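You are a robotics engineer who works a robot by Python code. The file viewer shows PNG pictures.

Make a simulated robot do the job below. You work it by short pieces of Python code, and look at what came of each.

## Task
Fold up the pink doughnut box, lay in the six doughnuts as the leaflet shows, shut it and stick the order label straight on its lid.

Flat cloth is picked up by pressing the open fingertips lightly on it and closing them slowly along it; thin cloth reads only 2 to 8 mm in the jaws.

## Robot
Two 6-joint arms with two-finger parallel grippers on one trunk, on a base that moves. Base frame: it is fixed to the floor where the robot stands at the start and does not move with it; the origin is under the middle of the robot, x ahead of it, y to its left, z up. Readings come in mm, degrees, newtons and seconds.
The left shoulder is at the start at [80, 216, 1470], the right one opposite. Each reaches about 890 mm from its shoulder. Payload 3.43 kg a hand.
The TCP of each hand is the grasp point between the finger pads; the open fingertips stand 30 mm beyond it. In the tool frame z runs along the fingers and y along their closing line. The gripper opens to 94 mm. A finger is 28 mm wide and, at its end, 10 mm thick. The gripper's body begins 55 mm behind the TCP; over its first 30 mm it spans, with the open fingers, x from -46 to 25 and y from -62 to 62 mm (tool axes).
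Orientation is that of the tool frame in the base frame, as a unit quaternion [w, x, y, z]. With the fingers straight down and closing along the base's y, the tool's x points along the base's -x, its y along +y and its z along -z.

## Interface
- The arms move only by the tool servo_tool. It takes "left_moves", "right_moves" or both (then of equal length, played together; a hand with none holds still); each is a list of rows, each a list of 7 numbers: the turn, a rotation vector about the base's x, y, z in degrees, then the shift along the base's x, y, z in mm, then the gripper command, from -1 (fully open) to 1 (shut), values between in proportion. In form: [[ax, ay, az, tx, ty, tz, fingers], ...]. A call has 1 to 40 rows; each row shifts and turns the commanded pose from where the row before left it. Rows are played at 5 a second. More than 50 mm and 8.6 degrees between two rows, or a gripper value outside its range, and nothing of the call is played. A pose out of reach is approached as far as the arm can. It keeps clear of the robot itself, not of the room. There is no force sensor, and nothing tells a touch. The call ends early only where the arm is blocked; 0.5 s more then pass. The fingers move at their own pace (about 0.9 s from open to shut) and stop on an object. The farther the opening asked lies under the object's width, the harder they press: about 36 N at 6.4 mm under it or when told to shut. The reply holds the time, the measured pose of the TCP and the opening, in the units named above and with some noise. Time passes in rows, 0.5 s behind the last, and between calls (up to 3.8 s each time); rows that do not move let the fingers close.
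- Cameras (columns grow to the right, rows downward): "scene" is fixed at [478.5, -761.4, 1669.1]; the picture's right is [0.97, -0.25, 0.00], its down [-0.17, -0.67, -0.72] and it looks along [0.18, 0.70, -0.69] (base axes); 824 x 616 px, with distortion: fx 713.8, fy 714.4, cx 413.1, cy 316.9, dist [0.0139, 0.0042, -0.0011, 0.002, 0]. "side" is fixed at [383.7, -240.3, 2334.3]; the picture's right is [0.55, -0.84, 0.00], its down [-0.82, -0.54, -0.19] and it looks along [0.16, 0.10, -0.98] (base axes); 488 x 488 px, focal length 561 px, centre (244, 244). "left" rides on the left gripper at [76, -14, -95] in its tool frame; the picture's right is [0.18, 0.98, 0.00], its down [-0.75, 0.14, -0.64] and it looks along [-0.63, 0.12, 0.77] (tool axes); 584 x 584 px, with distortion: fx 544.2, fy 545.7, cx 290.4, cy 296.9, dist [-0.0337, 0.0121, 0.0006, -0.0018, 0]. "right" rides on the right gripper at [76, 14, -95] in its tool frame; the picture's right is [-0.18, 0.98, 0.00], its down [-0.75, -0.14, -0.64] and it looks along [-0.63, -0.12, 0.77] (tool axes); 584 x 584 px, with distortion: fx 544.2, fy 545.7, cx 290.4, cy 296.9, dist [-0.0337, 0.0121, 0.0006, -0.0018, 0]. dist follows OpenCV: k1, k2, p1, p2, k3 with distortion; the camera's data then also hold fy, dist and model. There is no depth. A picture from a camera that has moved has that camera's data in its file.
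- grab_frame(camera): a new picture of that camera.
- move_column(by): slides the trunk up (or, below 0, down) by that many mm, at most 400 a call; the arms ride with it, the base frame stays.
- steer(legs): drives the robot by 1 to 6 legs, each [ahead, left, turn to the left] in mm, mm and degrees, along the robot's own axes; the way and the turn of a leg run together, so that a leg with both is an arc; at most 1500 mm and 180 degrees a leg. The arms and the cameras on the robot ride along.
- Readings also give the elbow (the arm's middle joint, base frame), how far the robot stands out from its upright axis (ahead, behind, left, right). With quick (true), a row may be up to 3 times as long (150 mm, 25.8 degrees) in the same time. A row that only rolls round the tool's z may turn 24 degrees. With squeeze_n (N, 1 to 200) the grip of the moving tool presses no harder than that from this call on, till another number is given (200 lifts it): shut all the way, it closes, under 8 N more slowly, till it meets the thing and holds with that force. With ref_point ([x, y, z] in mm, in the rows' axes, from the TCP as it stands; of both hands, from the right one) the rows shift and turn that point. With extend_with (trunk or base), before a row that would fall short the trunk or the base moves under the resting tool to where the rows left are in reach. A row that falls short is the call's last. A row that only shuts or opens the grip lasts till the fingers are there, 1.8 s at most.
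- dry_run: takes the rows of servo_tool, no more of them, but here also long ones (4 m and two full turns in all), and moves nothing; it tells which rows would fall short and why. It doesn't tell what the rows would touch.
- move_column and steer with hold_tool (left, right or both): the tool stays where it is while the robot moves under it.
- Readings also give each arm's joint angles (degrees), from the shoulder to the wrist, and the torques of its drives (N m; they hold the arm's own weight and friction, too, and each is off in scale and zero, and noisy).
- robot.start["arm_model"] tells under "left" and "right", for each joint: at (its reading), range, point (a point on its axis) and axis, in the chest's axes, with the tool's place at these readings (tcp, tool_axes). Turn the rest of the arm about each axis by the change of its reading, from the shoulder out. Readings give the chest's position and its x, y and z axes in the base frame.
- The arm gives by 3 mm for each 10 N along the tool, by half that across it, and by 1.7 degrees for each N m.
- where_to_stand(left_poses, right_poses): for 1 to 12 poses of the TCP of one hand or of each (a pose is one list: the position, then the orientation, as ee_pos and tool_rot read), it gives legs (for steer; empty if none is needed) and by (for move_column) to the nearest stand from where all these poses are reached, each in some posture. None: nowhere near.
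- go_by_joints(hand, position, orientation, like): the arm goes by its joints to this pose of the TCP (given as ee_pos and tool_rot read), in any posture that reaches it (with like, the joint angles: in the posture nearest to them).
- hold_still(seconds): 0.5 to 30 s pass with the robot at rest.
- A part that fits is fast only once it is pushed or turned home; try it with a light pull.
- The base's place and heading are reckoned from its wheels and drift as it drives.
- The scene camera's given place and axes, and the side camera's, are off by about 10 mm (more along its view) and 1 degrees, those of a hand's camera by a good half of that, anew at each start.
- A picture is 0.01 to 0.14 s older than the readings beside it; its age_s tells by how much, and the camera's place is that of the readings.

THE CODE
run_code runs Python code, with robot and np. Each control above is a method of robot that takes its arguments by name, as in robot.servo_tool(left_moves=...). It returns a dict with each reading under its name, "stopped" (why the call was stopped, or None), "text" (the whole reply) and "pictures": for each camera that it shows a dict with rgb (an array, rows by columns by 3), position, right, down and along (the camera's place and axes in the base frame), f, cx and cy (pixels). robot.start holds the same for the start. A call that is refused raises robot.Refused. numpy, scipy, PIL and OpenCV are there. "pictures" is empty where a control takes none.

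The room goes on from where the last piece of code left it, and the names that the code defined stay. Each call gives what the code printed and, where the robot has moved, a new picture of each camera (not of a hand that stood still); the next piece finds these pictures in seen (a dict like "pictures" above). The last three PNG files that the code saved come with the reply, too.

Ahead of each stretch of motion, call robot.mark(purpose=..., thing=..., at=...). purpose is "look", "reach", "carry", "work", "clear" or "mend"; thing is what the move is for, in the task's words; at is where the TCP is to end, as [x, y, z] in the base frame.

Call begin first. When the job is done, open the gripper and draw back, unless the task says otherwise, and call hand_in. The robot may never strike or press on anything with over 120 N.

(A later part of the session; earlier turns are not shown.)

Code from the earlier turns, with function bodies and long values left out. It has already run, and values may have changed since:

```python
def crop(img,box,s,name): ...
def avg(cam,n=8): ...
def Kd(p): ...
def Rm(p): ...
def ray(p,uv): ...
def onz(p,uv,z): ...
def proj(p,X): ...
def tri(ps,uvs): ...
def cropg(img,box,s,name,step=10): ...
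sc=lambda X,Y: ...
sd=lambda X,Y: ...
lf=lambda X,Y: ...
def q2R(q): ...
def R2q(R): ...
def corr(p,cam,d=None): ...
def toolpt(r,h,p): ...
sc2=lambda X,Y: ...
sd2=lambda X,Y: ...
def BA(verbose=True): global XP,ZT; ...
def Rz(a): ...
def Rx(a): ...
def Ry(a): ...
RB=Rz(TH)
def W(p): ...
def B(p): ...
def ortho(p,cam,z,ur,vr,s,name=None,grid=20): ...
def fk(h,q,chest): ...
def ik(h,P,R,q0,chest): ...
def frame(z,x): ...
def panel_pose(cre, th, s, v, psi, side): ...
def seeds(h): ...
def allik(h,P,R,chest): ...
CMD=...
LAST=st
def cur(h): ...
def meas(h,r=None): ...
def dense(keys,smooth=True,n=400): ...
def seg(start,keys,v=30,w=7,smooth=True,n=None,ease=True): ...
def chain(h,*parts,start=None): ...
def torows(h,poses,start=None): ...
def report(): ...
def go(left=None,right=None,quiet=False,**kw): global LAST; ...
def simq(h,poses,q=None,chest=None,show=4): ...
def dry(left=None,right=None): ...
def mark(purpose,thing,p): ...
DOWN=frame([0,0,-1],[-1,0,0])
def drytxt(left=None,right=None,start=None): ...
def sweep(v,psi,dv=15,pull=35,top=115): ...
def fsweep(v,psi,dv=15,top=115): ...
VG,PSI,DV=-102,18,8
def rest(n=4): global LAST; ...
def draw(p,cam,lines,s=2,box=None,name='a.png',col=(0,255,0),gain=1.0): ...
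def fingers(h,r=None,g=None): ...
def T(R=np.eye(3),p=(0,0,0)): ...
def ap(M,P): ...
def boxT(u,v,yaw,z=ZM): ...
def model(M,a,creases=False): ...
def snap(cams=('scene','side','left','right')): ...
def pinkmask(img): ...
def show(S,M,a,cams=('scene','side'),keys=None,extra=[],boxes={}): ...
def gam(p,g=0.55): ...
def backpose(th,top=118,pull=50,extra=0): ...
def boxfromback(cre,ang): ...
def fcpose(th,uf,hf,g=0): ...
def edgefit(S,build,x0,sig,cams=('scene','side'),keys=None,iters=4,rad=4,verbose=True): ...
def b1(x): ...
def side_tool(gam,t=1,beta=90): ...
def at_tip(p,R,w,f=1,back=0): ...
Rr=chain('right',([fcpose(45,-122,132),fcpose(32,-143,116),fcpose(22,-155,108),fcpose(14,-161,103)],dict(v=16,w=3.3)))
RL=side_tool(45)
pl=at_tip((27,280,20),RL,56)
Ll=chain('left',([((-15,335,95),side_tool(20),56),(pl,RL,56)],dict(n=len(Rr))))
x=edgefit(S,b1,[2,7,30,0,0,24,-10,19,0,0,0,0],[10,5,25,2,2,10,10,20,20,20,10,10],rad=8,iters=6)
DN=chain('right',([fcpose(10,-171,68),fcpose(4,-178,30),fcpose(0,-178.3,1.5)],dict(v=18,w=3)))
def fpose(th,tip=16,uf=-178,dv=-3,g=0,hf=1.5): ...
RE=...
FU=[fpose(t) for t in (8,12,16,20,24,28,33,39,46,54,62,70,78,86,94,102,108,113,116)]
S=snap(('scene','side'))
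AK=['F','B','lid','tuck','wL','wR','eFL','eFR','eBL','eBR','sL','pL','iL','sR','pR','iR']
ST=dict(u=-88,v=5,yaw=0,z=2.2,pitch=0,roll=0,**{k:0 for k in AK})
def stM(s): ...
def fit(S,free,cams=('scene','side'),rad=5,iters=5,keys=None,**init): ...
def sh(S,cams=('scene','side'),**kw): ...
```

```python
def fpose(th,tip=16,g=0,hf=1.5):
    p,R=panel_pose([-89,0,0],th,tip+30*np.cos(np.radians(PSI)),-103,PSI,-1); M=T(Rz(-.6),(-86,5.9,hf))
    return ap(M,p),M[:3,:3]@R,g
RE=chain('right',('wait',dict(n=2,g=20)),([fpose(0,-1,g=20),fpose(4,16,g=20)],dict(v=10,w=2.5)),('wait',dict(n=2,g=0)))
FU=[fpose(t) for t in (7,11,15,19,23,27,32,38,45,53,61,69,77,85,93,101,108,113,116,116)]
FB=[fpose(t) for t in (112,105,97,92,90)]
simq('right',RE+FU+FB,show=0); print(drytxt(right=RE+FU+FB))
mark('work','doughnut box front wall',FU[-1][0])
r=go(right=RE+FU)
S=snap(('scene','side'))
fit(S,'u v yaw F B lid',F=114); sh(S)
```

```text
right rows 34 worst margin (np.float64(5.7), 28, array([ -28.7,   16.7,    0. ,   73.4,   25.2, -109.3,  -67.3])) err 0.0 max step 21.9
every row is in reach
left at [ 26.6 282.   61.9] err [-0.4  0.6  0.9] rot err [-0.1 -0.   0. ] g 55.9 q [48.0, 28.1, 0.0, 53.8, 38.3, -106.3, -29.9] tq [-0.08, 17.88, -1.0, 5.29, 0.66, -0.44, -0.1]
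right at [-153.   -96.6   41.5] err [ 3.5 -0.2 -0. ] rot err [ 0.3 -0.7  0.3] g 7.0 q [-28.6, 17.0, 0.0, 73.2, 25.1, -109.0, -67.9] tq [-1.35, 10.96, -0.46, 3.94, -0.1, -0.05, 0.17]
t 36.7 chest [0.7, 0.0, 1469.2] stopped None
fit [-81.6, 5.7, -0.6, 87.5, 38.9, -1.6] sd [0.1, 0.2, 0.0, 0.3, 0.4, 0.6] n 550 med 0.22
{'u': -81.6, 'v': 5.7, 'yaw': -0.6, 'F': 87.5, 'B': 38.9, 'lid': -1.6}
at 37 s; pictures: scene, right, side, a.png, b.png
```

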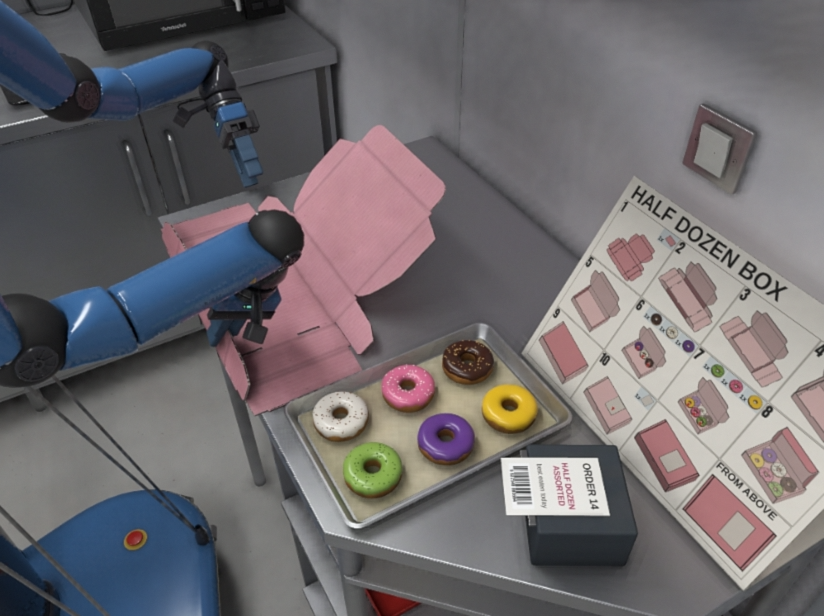

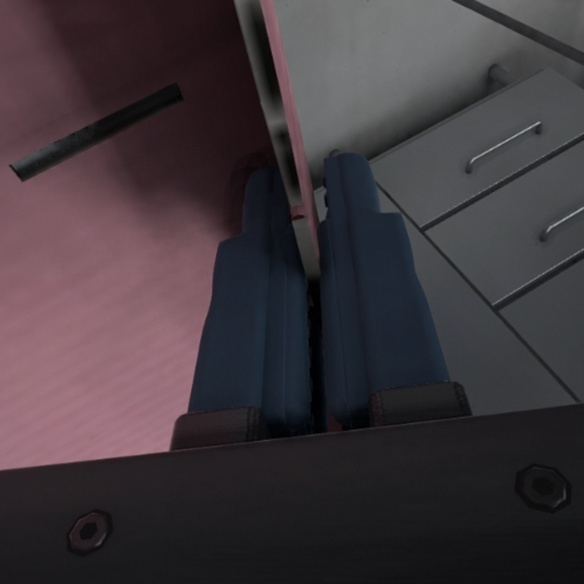

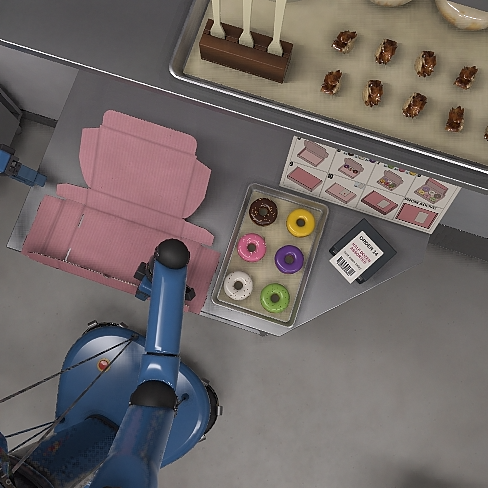

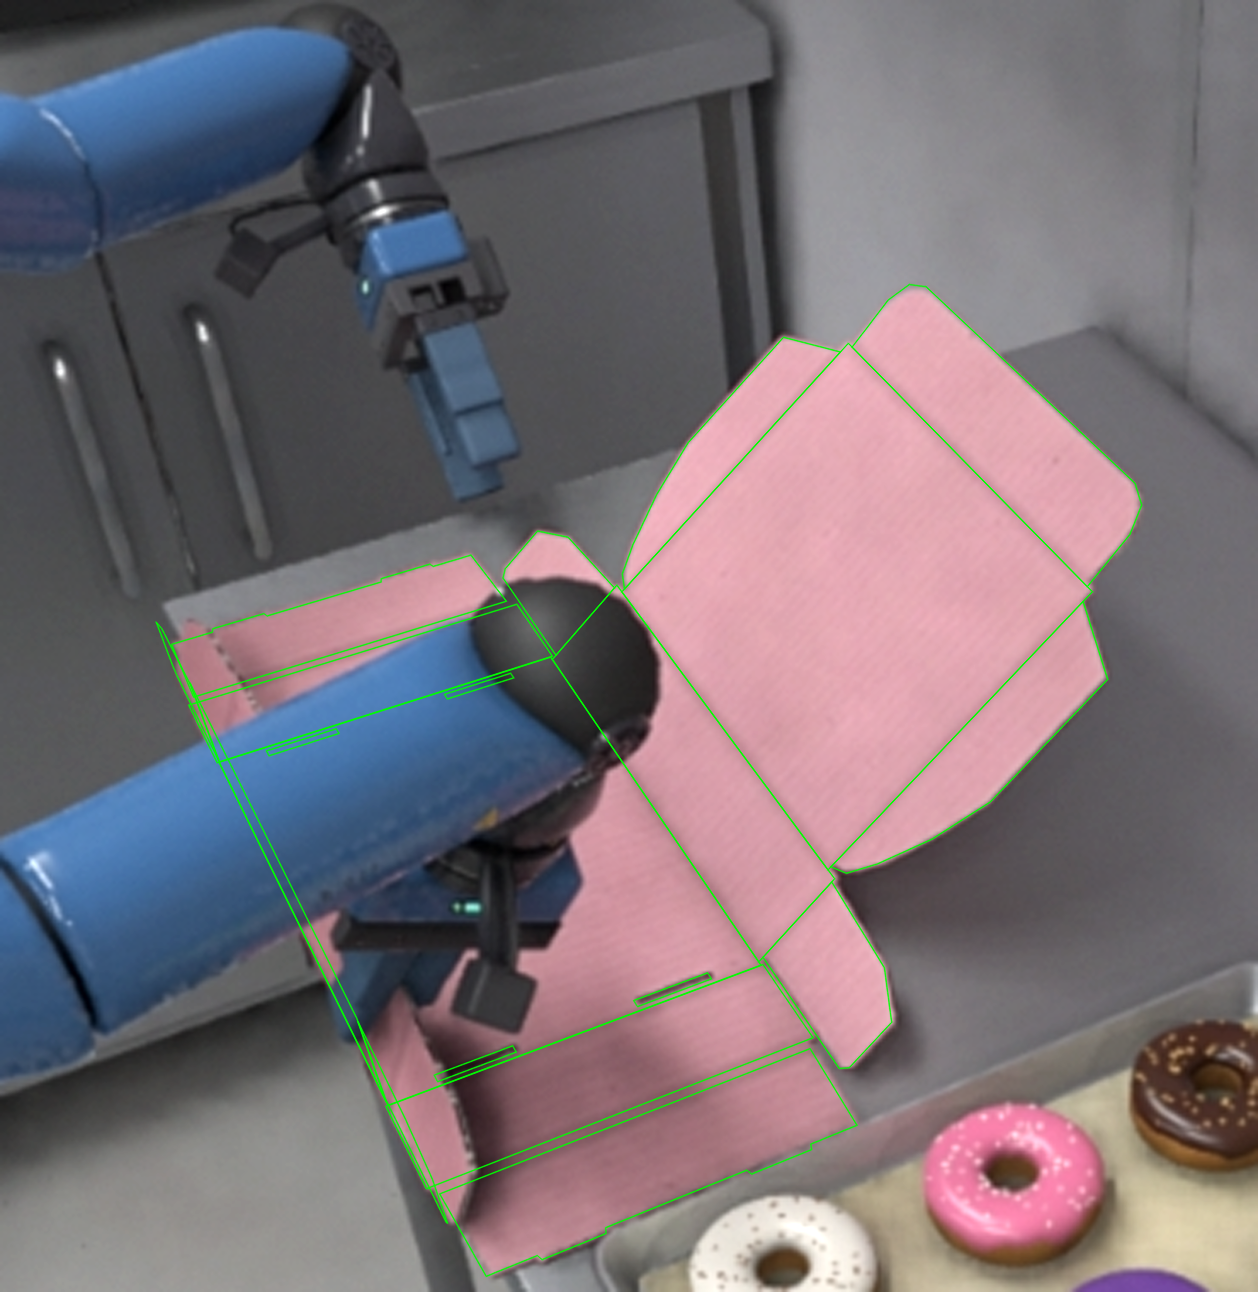

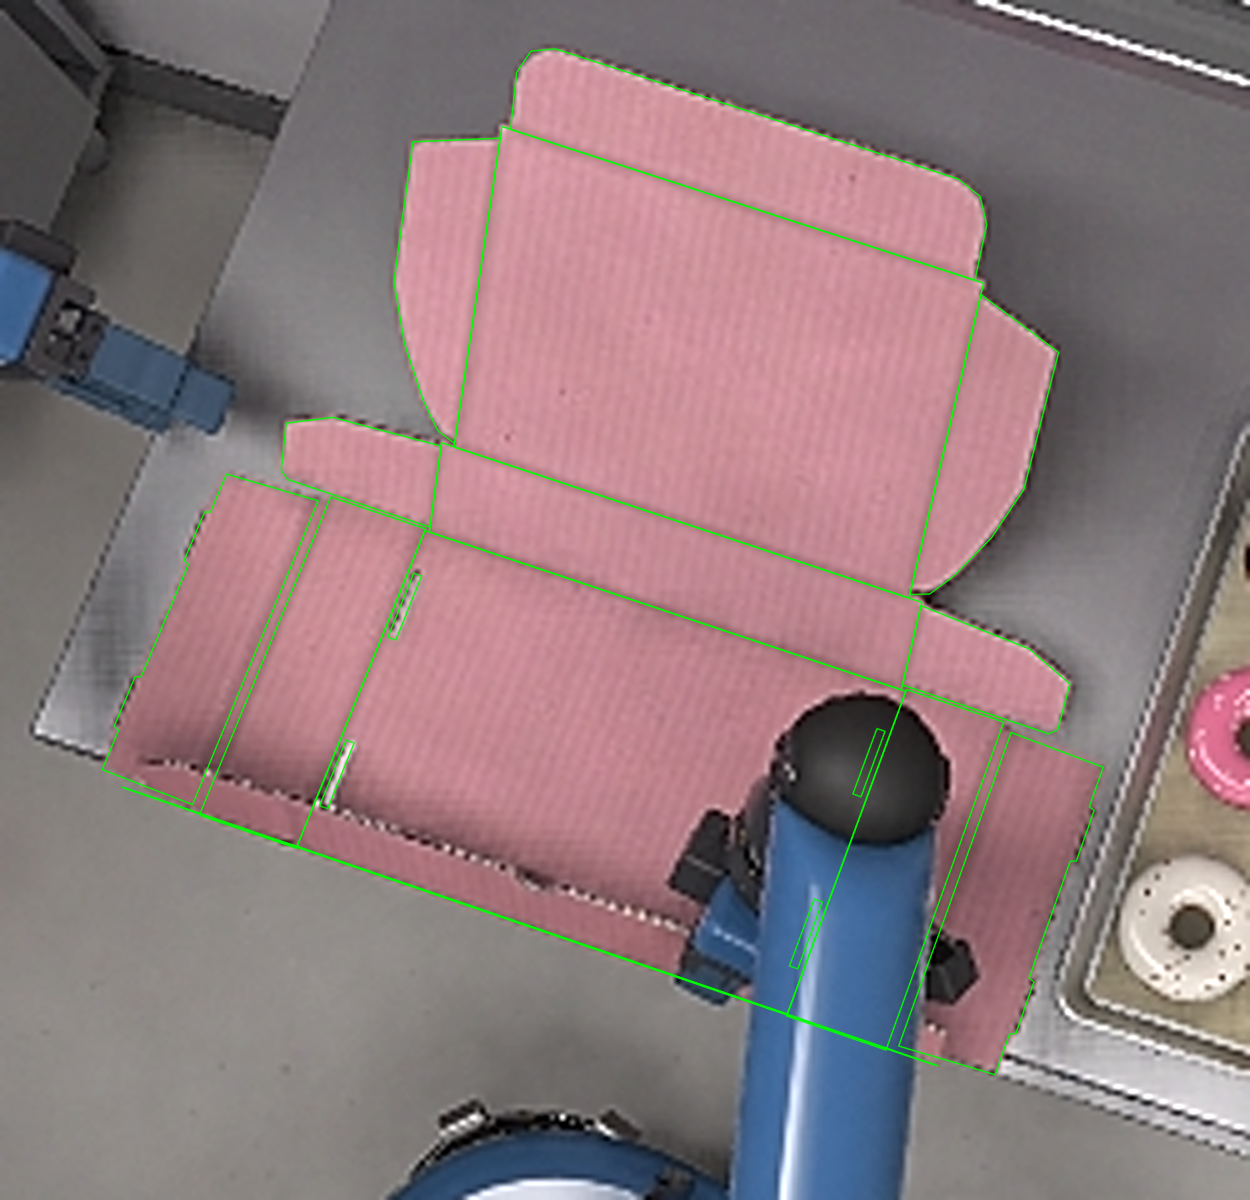

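```python
FB=[fpose(t,tip,g=g) for t,tip,g in [(113,17,12),(108,18,22),(102,19,36),(96,20,50),(92,20,60),(90,20,66),(90,20,66)]]
mark('work','doughnut box front wall',FB[-1][0])
r=go(right=FB)
S=snap(('scene','side','right'))
fit(S,'u v yaw B lid',F=90); sh(S,cams=('scene','side','right'))
```

```text
left at [ 26.9 281.8  62.1] err [-0.1  0.4  1.1] rot err [-0.1 -0.   0. ] g 55.9 q [48.0, 28.2, 0.0, 53.8, 38.3, -106.3, -29.9] tq [-0.08, 16.97, -1.03, 5.68, 0.63, -0.4, -0.09]
right at [-174.3  -95.5   46.7] err [ 1.8  0.7 -3.3] rot err [-0.3 -0.7  0.1] g 65.7 q [-33.0, 0.1, 0.0, 99.3, 16.6, -92.9, -69.9] tq [-1.08, 9.22, 0.01, 6.0, 0.37, 0.22, 0.09]
t 38.1 chest [1.0, -0.1, 1469.2] stopped None
fit [-66.7, 6.6, 1.6, 39.0, -2.2] sd [0.2, 0.2, 0.0, 0.5, 0.6] n 335 med 0.19
{'u': -66.7, 'v': 6.6, 'yaw': 1.6, 'B': 39.0, 'lid': -2.2}
at 38 s; pictures: scene, right, side, a.png, b.png, c.png
```

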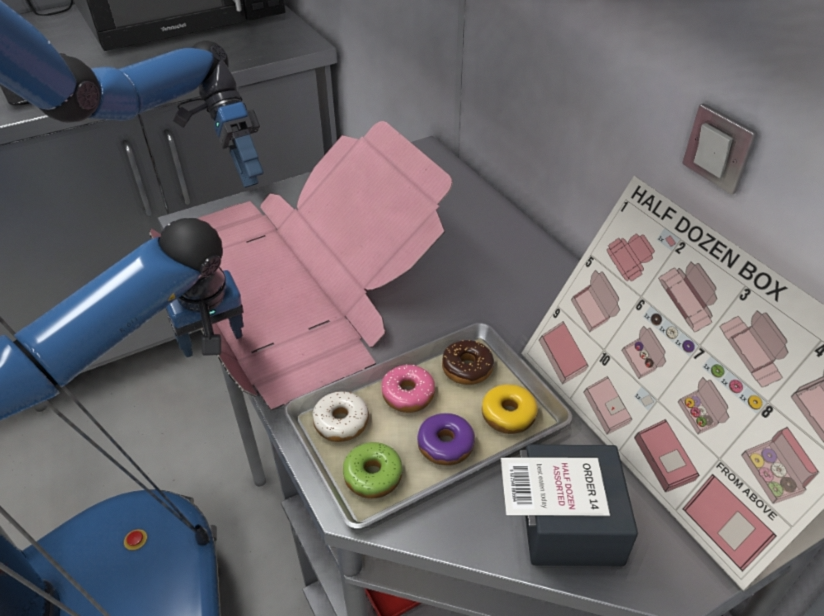

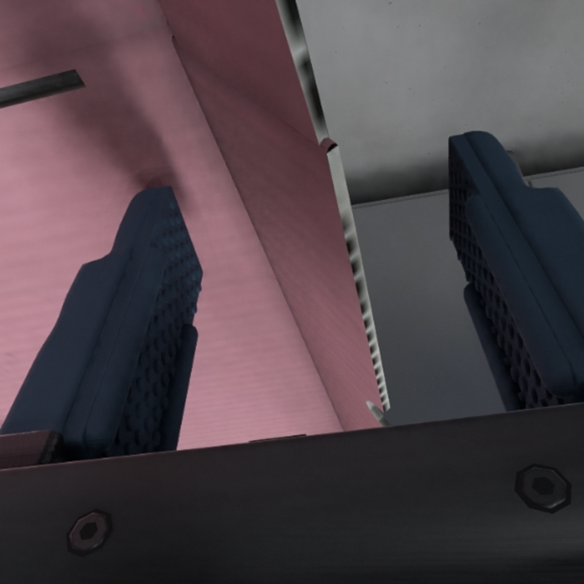

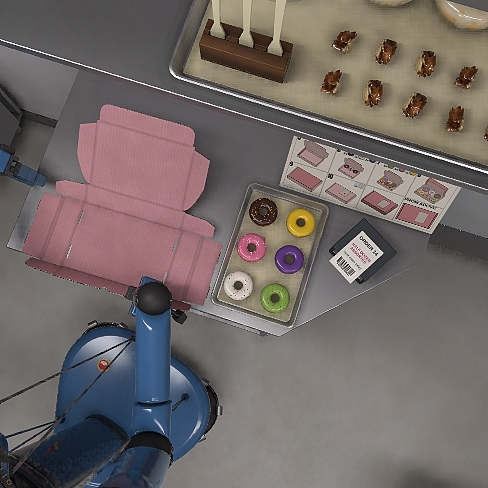

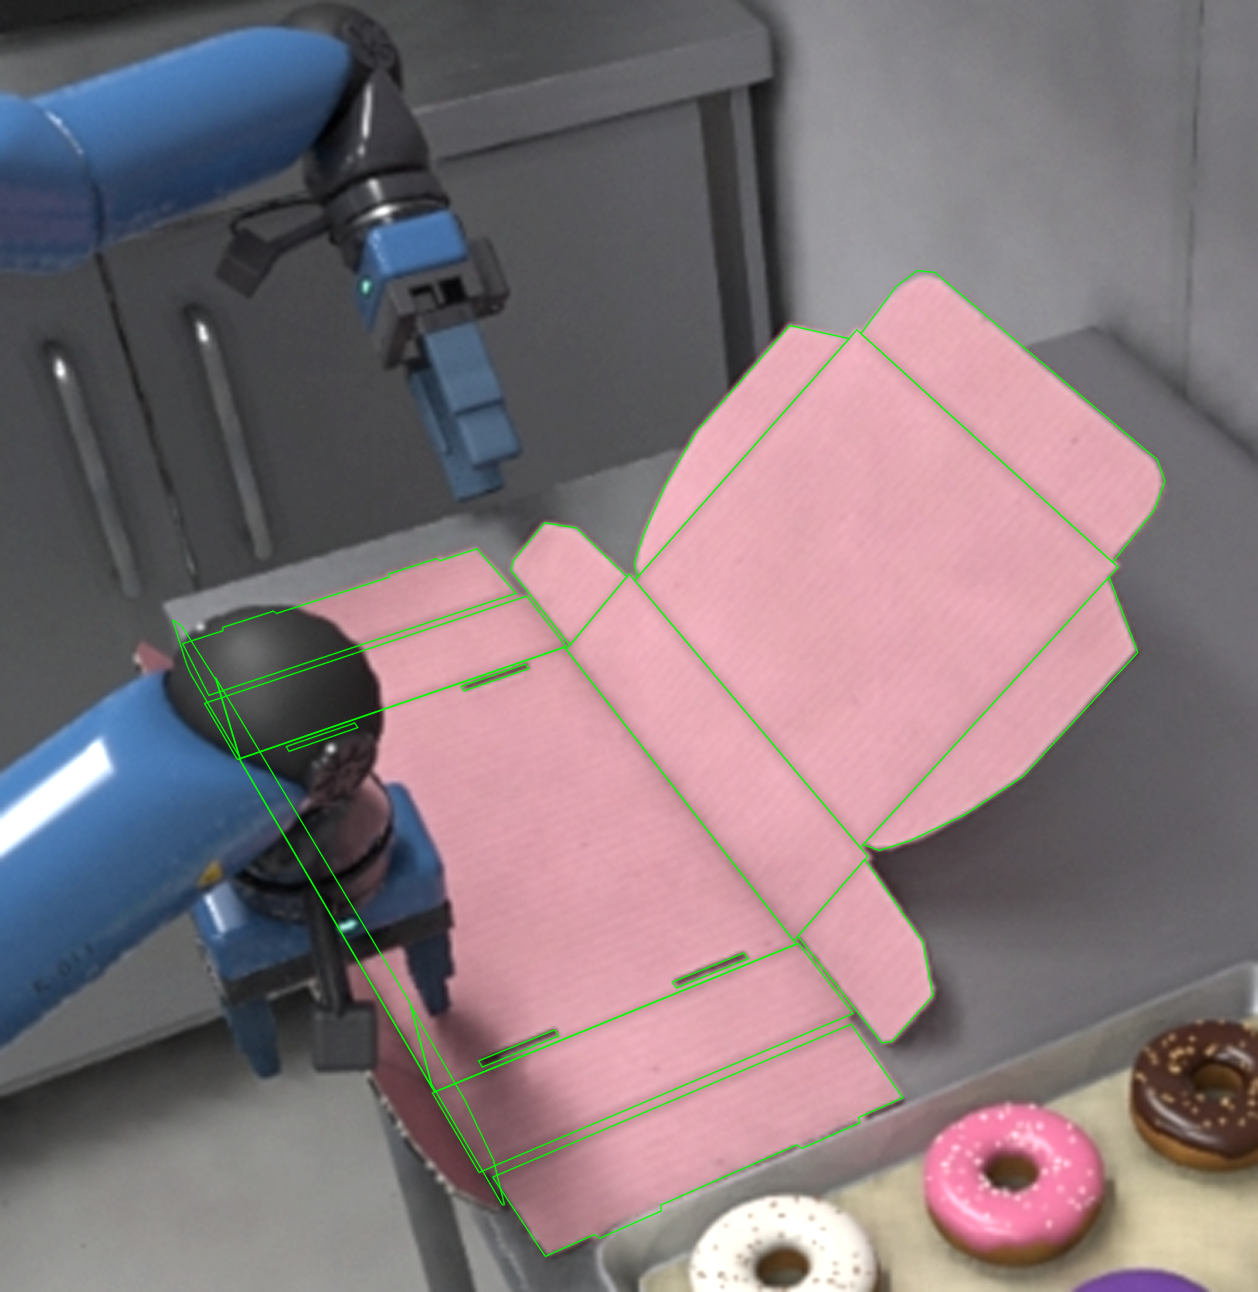

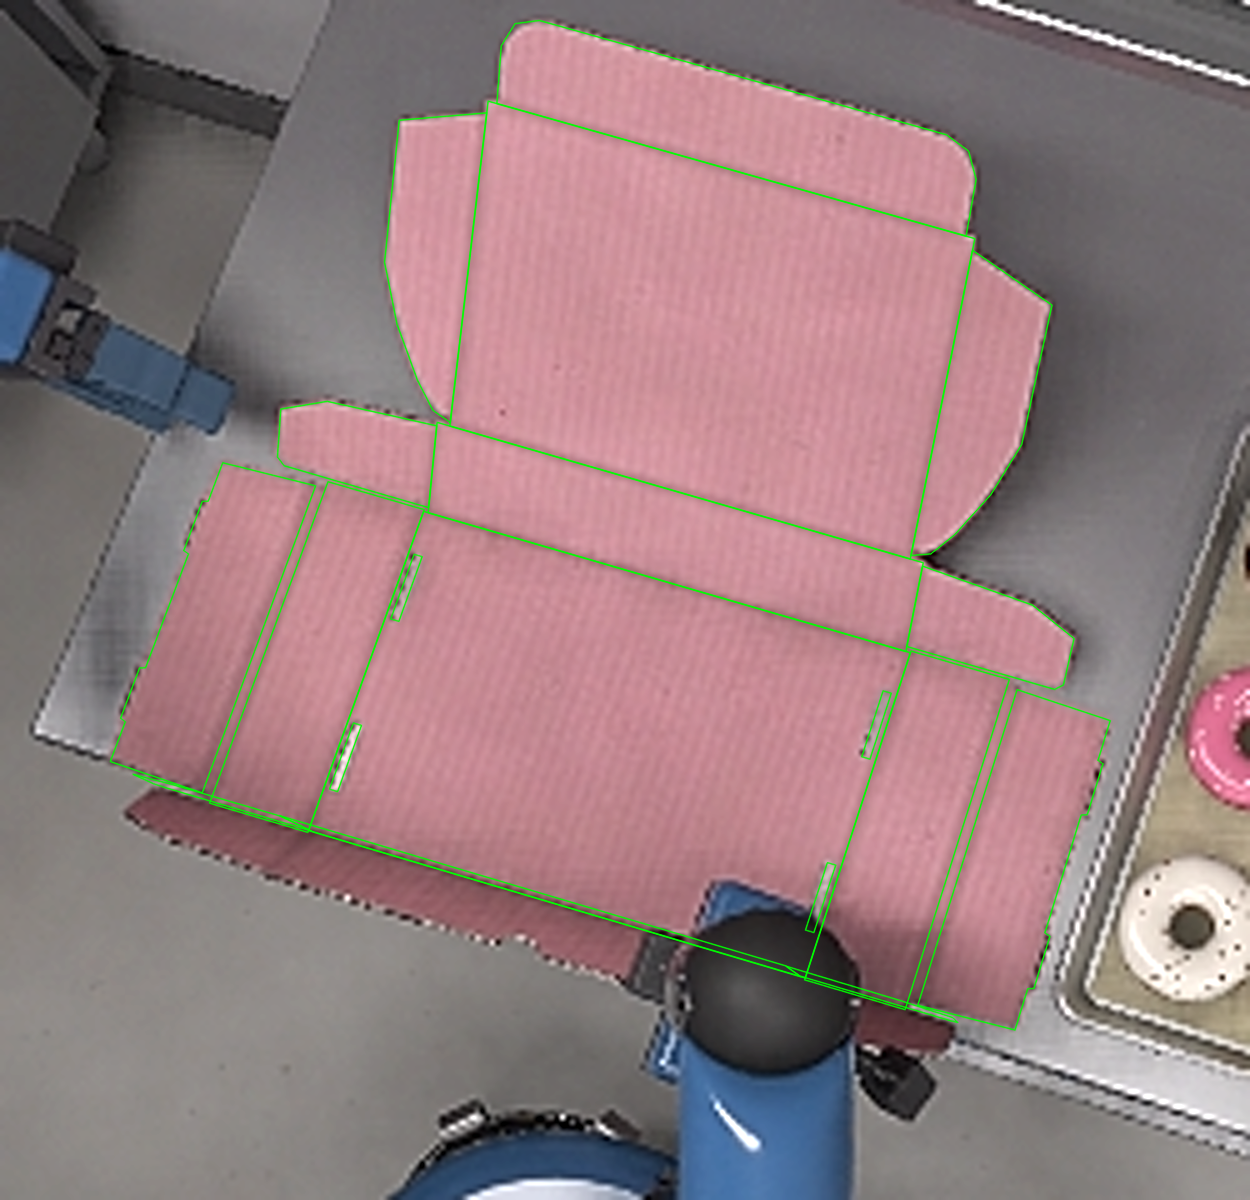

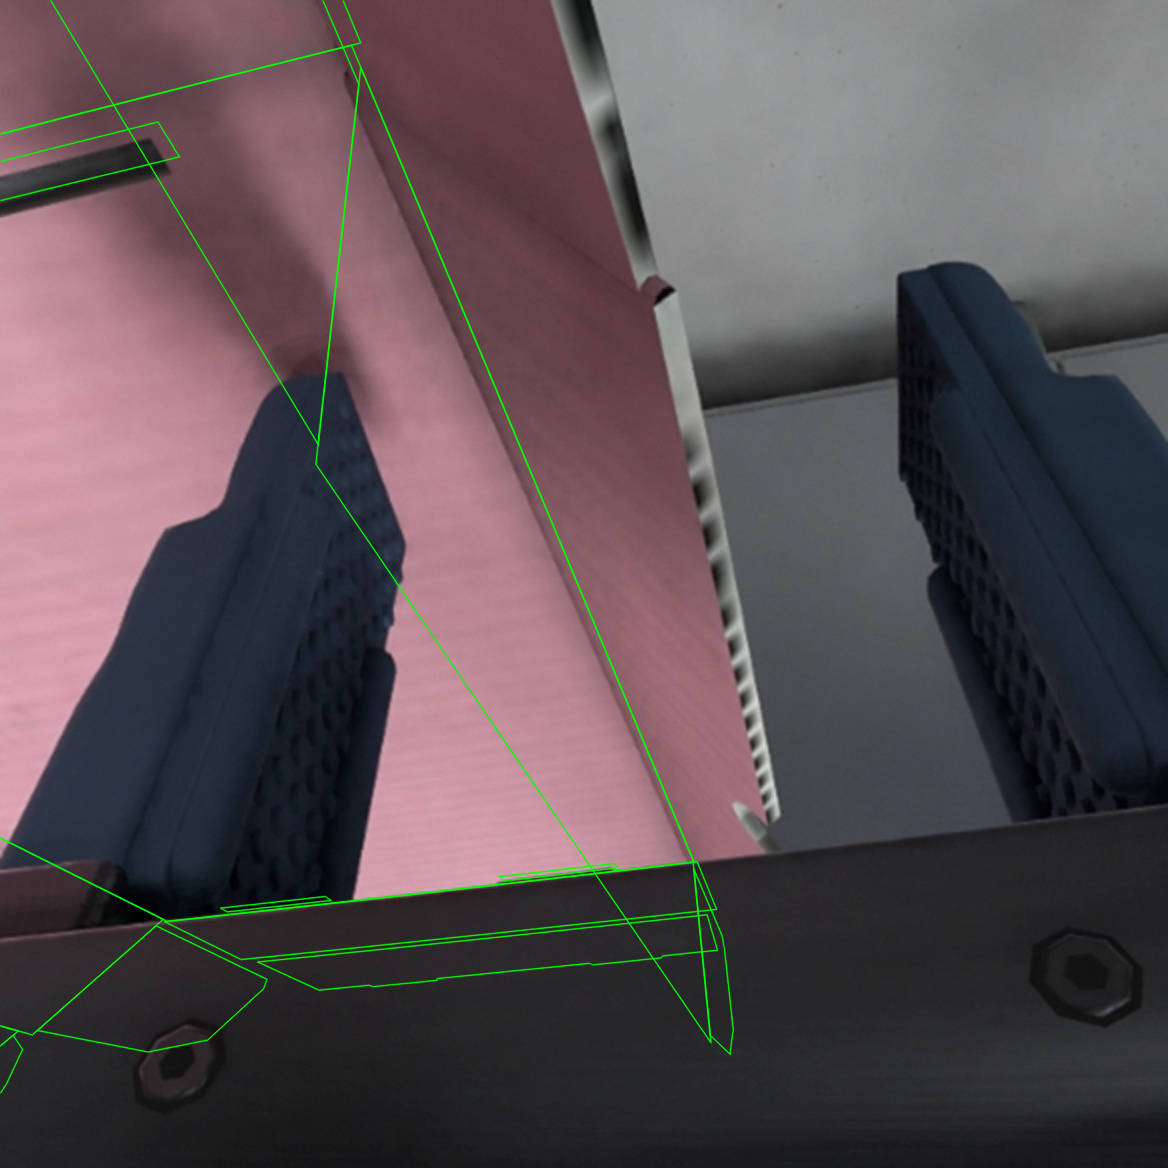

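```python
fit(S,'u v yaw F B lid',F=57)
def sync(*hs):
    for h in hs: CMD[h][0]=np.array(LAST[h+'_ee_pos'],float); CMD[h][1]=q2R(LAST[h+'_tool_rot'])
rest(1); report(); sync('left','right')
def BM(): return T(Rz(ST['yaw']),(ST['u'],ST['v'],0))
def inbox(p,R,g=None):
    M=BM(); return ap(M,p),M[:3,:3]@R,g
def tipcorners(w=0,rr=2.0):
    out=[]
    for x in(-14,14):
        for s in(-1,1): out+=[(x,s*w/2,30),(x,s*(w/2+10-rr),30),(x,s*(w/2+10),30-rr)]
    return np.array(out,float)
def touch(R,n,pt,w=0,axis=None):
    """TCP at which the fingertips just touch the plane through pt with outward normal n, at pt"""
    C=tipcorners(w)@R.T; d=C@n; wt=np.exp(-(d-d.min())/1.0); c=(C*wt[:,None]).sum(0)/wt.sum(); c=c-n*(c@n-d.min())
    if axis is not None: c=c-axis*((c-R@np.array([0,0,30]))@axis)
    return np.array(pt,float)-c
def pushF(th,v=15,rad=42,tt=None,gap=0):
    tt=np.interp(th,[57,110,160],[65,72,85]) if tt is None else tt
    R=Ry(tt)@Rz(14)@frame([1,0,0],[0,-1,0]); a=np.radians(th); n=np.array([-np.sin(a),0,-np.cos(a)]); d=np.array([-np.cos(a),0,np.sin(a)])
    return inbox(touch(R,n,np.array([-89,v,1.4])+rad*d+(1.4+gap)*n,axis=np.array([0,1.,0])),R,0)
c=cur('right'); p0=pushF(57,gap=9)
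Rr=chain('right',([(c[0]+[-6,10,36],None,60),(p0[0]+[-14,-30,32],p0[1],0),p0],dict(v=22)))
pl=inbox((58,30,31),DOWN,94)
Ll=chain('left',([((10,250,115),side_tool(30),94),(pl[0]+[-4,40,45],pl[1],94),(pl[0]+[0,0,8],pl[1],94)],dict(v=40)),([(pl[0]+[0,0,-3.2],pl[1],94)],dict(n=2)))
PF=[pushF(t) for t in (60,68,78,88,98,108,118,128,138,146,152,155,155)]
simq('right',Rr+PF,show=4); simq('left',Ll,show=3); print(drytxt(left=Ll,right=Rr+[Rr[-1]]*(len(Ll)-len(Rr))+PF))
```

```text
fit [-66.7, 6.6, 1.7, 57.3, 38.9, -2.2] sd [0.2, 0.2, 0.0, 0.3, 0.5, 0.6] n 388 med 0.18
{'u': -66.7, 'v': 6.6, 'yaw': 1.7, 'F': 57.3, 'B': 38.9, 'lid': -2.2}
left err [-0.15, 0.29, 0.99] sd [0.0, 0.0, 0.0] tq [0.02, 17.21, -0.95, 5.5, 0.62, -0.4, -0.13]
right err [1.85, 0.49, -3.33] sd [0.0, 0.0, 0.0] tq [-0.85, 9.22, -0.25, 5.59, 0.43, 0.17, 0.14]
left at [ 26.9 281.7  62. ] err [-0.1  0.3  1. ] rot err [-0.1 -0.   0. ] g 55.9 q [48.0, 28.1, 0.0, 53.8, 38.3, -106.3, -29.9] tq [0.02, 17.21, -0.95, 5.5, 0.62, -0.4, -0.13]
right at [-174.2  -95.7   46.7] err [ 1.8  0.5 -3.3] rot err [-0.2 -0.6 -0.1] g 65.7 q [-33.0, 0.1, 0.0, 99.3, 16.7, -93.0, -69.9] tq [-0.85, 9.22, -0.25, 5.59, 0.43, 0.17, 0.14]
t 38.6 chest [1.1, -0.1, 1469.2] stopped None
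   0 [-175.4  -93.7   57.2] [-33.4  -0.    0.  101.2  16.7 -94.5 -69. ] 0.0 elbow [-481.1 -255.6  226.9]
   4 [-209.8  -50.4   82.5] [-47.4  -8.1   0.  113.3   5.6 -84.2 -59.9] 0.0 elbow [-528.5 -274.9  225.4]
   8 [-210.2    6.3   55. ] [-59.9  -6.6   0.  105.1  -6.3 -70.7 -49.4] 0.0 elbow [-519.7 -270.6  225.1]
   12 [-186.6   10.9   65.6] [-56.7  -2.3   0.  103.2  -2.9 -75.  -52.8] 0.0 elbow [-499.2 -252.1  225.8]
   16 [-154.8   11.8   66.9] [-51.7   4.4   0.   97.1   2.7 -80.6 -57.1] 0.0 elbow [-464.1 -228.6  230.9]
   20 [-131.4   12.5   53.6] [-47.6  11.5   0.   86.8   8.5 -85.1 -59.9] 0.0 elbow [-424.4 -208.9  241.6]
   22 [-129.6   12.5   52. ] [-47.3  12.1   0.   85.7   8.9 -85.4 -60.1] 0.0 elbow [-420.9 -207.4  242.8]
right rows 23 worst margin (np.float64(17.7), 1, array([-34. ,   0.1,   0. , 104.2,  16.7, -97.3, -67.5])) err 0.0 max step 6.2
   0 [ 22.2 275.9  80.2] [  46.9   24.2    0.    65.2   36.8 -109.9  -25.2] 0.0 elbow [-247.8  244.9  274.1]
   3 [  1.2 214.  111.9] [  34.4   12.3    0.    94.9   22.4 -113.   -11. ] 0.0 elbow [-295.8  186.5  243.3]
   6 [-13.  102.7  85.1] [  10.4    6.3    0.   100.5    4.  -106.4    7.4] 0.0 elbow [-326.8  142.7  233.2]
   9 [-9.6 38.3 39. ] [ -0.5   8.3   0.   89.7   0.  -98.   17.4] 0.0 elbow [-317.3  124.9  236.2]
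   11 [-9.6 38.3 27.8] [ -0.5   8.3   0.   87.7   0.  -96.   17.4] 0.0 elbow [-317.3  124.9  236.2]
left rows 12 worst margin (np.float64(0.5), 2, array([  40.4,   16.4,    0. ,   87.9,   28.4, -114.5,  -15.5])) err 0.0 max step 13.4
every row is in reach
at 39 s; pictures: scene, side
```

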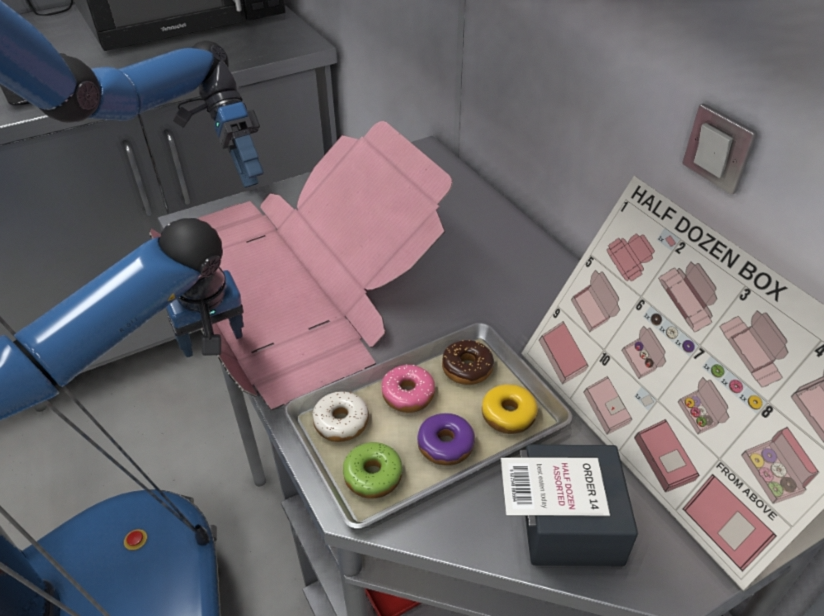

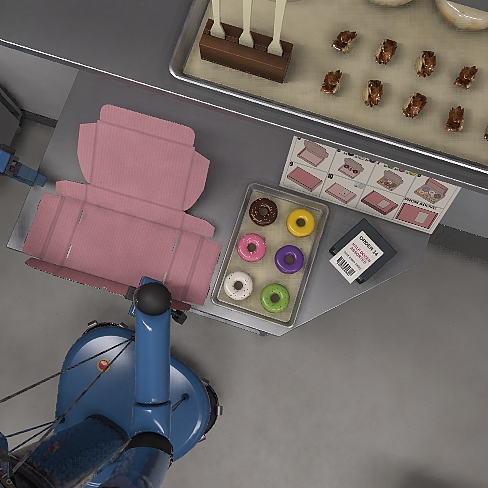

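```python
from matplotlib.path import Path as MPath
```

```text
Traceback (most recent call last):
  File "code35", line 2, in <module>
    from matplotlib.path import Path as MPath
ModuleNotFoundError: No module named 'matplotlib'
at 39 s; pictures: none, as the robot has not moved
```

```python
def gboxes(h,w):
    s=-1 if h=='left' else 1
    o={'body':((0,0,-83),(25,53,28)),'aux':((-36,0,-85),(11,22,24)),'neck':((0,0,-135),(36,36,26)),'cam':((87,14*s,-103),(19,16,19)),'arm':((55,10*s,-125),(28,8,14))}
    for n,k in(('+',1),('-',-1)):
        o['tip'+n]=((0,k*(w/2+5),19),(14,5,11)); o['fin'+n]=((0,k*(w/2+7.5),-23.5),(14,10,31.5))
    return o
def samples(s,step=6):
    m=model(stM(s),s); out={}
    for k,L in m.items():
        if k.startswith('slot'): continue
        P=[np.linspace(L[i],L[i+1],int(np.linalg.norm(L[i+1]-L[i])/3)+2) for i in range(len(L)-1)]
        c=L[:-1].mean(0); E=np.concatenate(P); r=np.linalg.norm(E-c,axis=1).max(); n=int(r/step)+1
        out[k]=np.concatenate([E]+[c+(E[::2]-c)*f for f in np.arange(n)/n])
    return out
def sdbox(P,c,hf):
    q=np.abs(P-c)-hf; return np.linalg.norm(np.maximum(q,0),axis=1)+np.minimum(q.max(1),0)
def clear(h,poses,states=None,thr=6,skip=(),extra={}):
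    """least distance of each hand part to each panel (mid-plane) along the poses"""
    best={}; sm=None
    for i,(P,Q,G) in enumerate(poses):
        if states is not None: s=dict(ST); s.update(states[i]); sm=samples(s)
        elif sm is None: sm=samples(ST)
        for k,X in {**sm,**extra}.items():
            Y=(X-P)@Q
            ds={n:sdbox(Y,np.array(c),np.array(hf)).min() for n,(c,hf) in gboxes(h,G).items()}; ds['ball']=np.linalg.norm(Y-[0,0,-205],axis=1).min()-46
            for n,d in ds.items():
                if d<thr and (n,k) not in skip and ((n,k) not in best or d<best[(n,k)][0]): best[(n,k)]=(round(float(d),1),i)
        for n,(c,hf) in gboxes(h,G).items():
            z=(P+Q@np.array(c))[2]-np.abs(Q[2])@np.array(hf)
            if z<thr and (P+Q@np.array(c))[0]+np.abs(Q[0])@np.array(hf)>-157 and ((n,'table') not in best or z<best[(n,'table')][0]): best[(n,'table')]=(round(float(z),1),i)
    print(h,'near:',best)
def armpts(h,pose,q):
    P,Q,G=pose; pts=[];rad=[]
    for n,(c,hf) in gboxes(h,G).items():
        g=np.array(np.meshgrid(*[np.linspace(-1,1,3)]*3)).reshape(3,-1).T*np.array(hf)+c; pts+=list(g@Q.T+P); rad+=[0]*len(g)
    el=B(fk(h,q,np.array(LAST['chest position']))[2][2]); wr=P+Q@np.array([0,0,-205.])
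    for t in np.linspace(0,1,10): pts.append(el*(1-t)+wr*t); rad.append(46 if t>.2 else 55)
    return np.array(pts),np.array(rad)
def between(L,R):
    N=max(len(L),len(R)); L=L+[L[-1]]*(N-len(L)); R=R+[R[-1]]*(N-len(R)); q={h:np.array(LAST[h+'_joint angles']) for h in('left','right')}; best=(1e9,0)
    for i in range(N):
        A=[]
        for h,x in(('left',L[i]),('right',R[i])):
            q[h]=ik(h,W(x[0]),RB@x[1],q[h],np.array(LAST['chest position']))[0]; A.append(armpts(h,x,q[h]))
        d=(np.linalg.norm(A[0][0][:,None]-A[1][0][None],axis=2)-A[0][1][:,None]-A[1][1][None]).min()
        if d<best[0]: best=(round(d),i)
    print('between hands',best)
clear('left',Ll,thr=12); clear('right',Rr,thr=12); clear('right',PF,[{'F':t} for t in (60,68,78,88,98,108,118,128,138,146,152,155,155)])
RR=Rr+[Rr[-1]]*(len(Ll)-len(Rr))+PF; between(Ll,RR)
```

```text
left near: {('tip+', 'base'): (-4.4, 11), ('tip-', 'base'): (-4.4, 11), ('tip+', 'table'): (-2.2, 11), ('tip-', 'table'): (-2.2, 11)}
right near: {('tip-', 'F'): (8.9, 4), ('fin-', 'F'): (2.8, 9)}
right near: {('tip-', 'F'): (0.3, 6), ('fin-', 'F'): (3.4, 0), ('tip+', 'F'): (3.4, 12)}
between hands (4, 24)
at 39 s; pictures: none, as the robot has not moved
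```

```python
ths=(60,68,78,88,98,108,118,128,138,146,152,155,155)
PF=[pushF(t,v=8,tt=65) for t in ths]; p0=pushF(57,v=8,tt=65,gap=10)
Rr=chain('right',([(c[0]+[-6,10,36],None,60),(p0[0]+[-14,-30,32],p0[1],0),p0],dict(v=22)))
pl=inbox((62,30,31),DOWN,94)
Ll=chain('left',([((14,250,108),side_tool(28),94),(pl[0]+[-4,40,45],pl[1],94),(pl[0]+[0,0,8],pl[1],94)],dict(v=40)),([(pl[0]+[0,0,-2.6],pl[1],94)],dict(n=2)))
RR=Rr+[Rr[-1]]*(len(Ll)-len(Rr))+PF; between(Ll,RR); clear('left',Ll,thr=12); clear('right',PF,[{'F':t} for t in ths]); simq('left',Ll,show=0)
t=drytxt(left=Ll,right=RR); print(t)
```

```text
between hands (6, 22)
left near: {('tip+', 'base'): (-3.8, 11), ('tip-', 'base'): (-3.8, 11), ('tip+', 'table'): (-1.6, 11), ('tip-', 'table'): (-1.6, 11)}
right near: {('tip-', 'F'): (0.2, 5), ('fin-', 'F'): (3.4, 0), ('tip+', 'F'): (0.7, 12)}
left rows 12 worst margin (np.float64(1.9), 2, array([  40.6,   17.5,    0. ,   85.3,   27.7, -113.1,  -16.7])) err 0.0 max step 12.2
every row is in reach
at 39 s; pictures: scene, side
```

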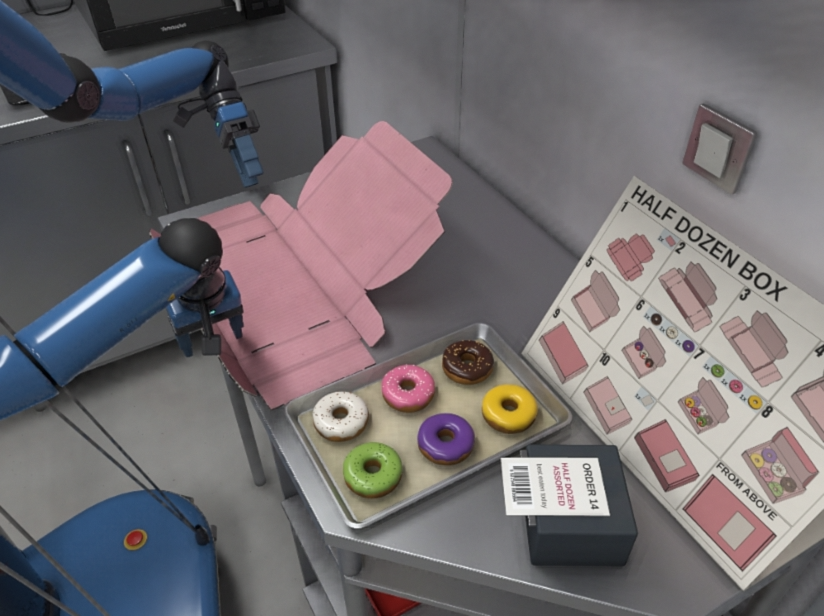

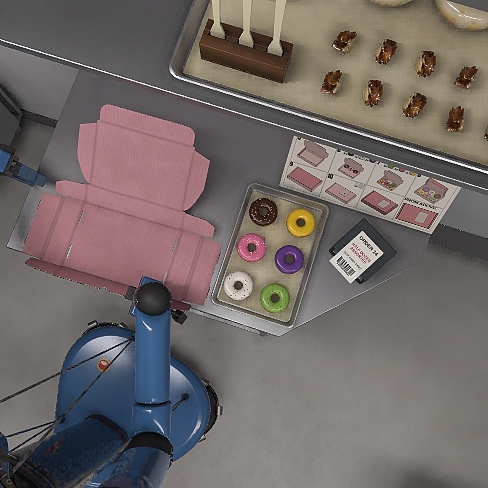

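```python
pl=inbox((38,28,31),Rz(-42)@DOWN,94)
Ll=chain('left',([((10,245,108),Rz(-10)@side_tool(26),94),(pl[0]+[0,40,45],pl[1],94),(pl[0]+[0,0,8],pl[1],94)],dict(v=40)),([(pl[0]+[0,0,-2.6],pl[1],94)],dict(n=2)))
RR=Rr+[Rr[-1]]*(len(Ll)-len(Rr))+PF; between(Ll,RR); clear('left',Ll,thr=12); simq('left',Ll,show=0)
t=drytxt(left=Ll,right=RR); print(t)
```

```text
between hands (28, 26)
left near: {('tip+', 'base'): (-3.8, 13), ('tip-', 'base'): (-3.8, 13), ('tip+', 'B'): (2.5, 13), ('tip+', 'table'): (-1.6, 13), ('tip-', 'table'): (-1.6, 13)}
left rows 14 worst margin (np.float64(-0.9), 3, array([  37.6,   17.6,    0. ,   86. ,   23.1, -115.9,  -25.7])) err 0.0 max step 9.9
left hand would fall short: row 4 (row 4: joint 5 at its end (1 is at the shoulder); short by 7.0 mm and 2.0 degrees; another posture of the arm reaches the last pose; with extend_with the robot looks for a place from which the rows are in reach)
at 39 s; pictures: scene, side
```

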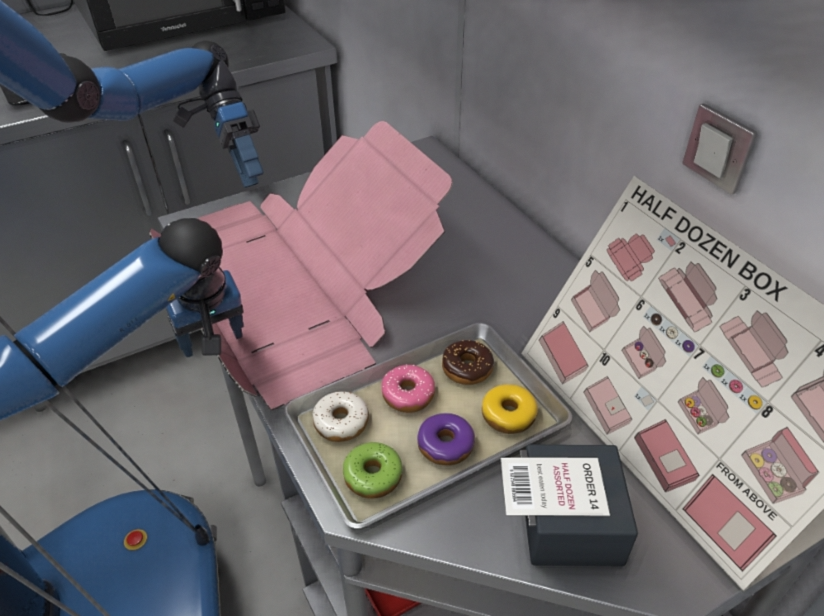

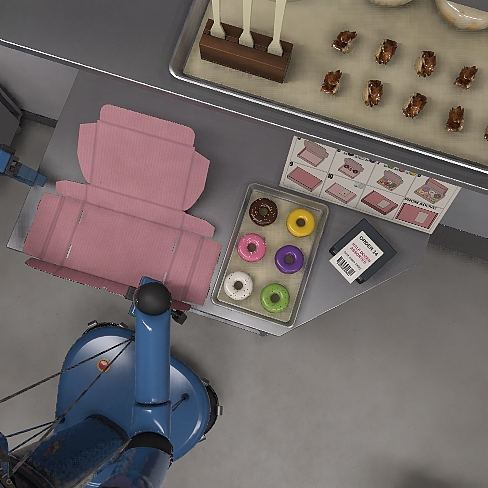

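```python
def ok(left=None,right=None):
    t=drytxt(left=left,right=right); good='every row is in reach' in t
    if not good: print(t)
    return good
pl=inbox((33,28,31),Rz(-42)@DOWN,94)
Ll=chain('left',([((10,245,104),side_tool(26,beta=96)@Rz(10),94),(pl[0]+[0,40,45],pl[1],94),(pl[0]+[0,0,8],pl[1],94)],dict(v=40)),([(pl[0]+[0,0,-2.6],pl[1],94)],dict(n=2)))
RR=Rr+[Rr[-1]]*(len(Ll)-len(Rr))+PF; between(Ll,RR); clear('left',Ll,thr=10); simq('left',Ll,show=0)
if ok(Ll,RR):
    mark('work','doughnut box front wall',PF[-1][0])
    r=go(left=Ll,right=RR)
    S=snap(('scene','side'))
    fit(S,'u v yaw B lid',F=153); sh(S,keys=['F','eFL','eFR','base','B','lid'])
```

```text
between hands (23, 26)
left near: {('tip+', 'base'): (-3.8, 13), ('tip-', 'base'): (-3.8, 13), ('tip+', 'table'): (-1.6, 13), ('tip-', 'table'): (-1.6, 13), ('tip+', 'B'): (7.5, 13)}
left rows 14 worst margin (np.float64(5.1), 2, array([  43.2,   16.9,    0. ,   83.3,   31.3, -109.9,  -27.8])) err 0.0 max step 11.0
left at [-31.3  35.6  32.8] err [3.2 0.1 4.4] rot err [-0.2 -0.3  0.2] g 93.0 q [-1.7, 5.2, 0.0, 92.4, 0.1, -97.3, -23.3] tq [-1.13, 4.61, -0.94, 2.75, -0.01, -0.77, -0.18]
right at [-136.7    5.4   54.3] err [-4.7 -0.   4.4] rot err [0.2 0.1 0.3] g 0.1 q [-51.3, 2.4, 0.0, 95.1, -1.5, -69.2, -58.8] tq [1.0, 11.38, -0.51, 5.77, -1.01, 1.78, 0.06]
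t 44.1 chest [-1.7, -0.9, 1469.5] stopped None
fit [-57.7, 7.3, 2.0, 38.6, -1.3] sd [0.1, 0.2, 0.1, 0.5, 0.6] n 408 med 0.24
{'u': -57.7, 'v': 7.3, 'yaw': 2.0, 'B': 38.6, 'lid': -1.3}
at 44 s; pictures: scene, right, left, side, a.png, b.png
```

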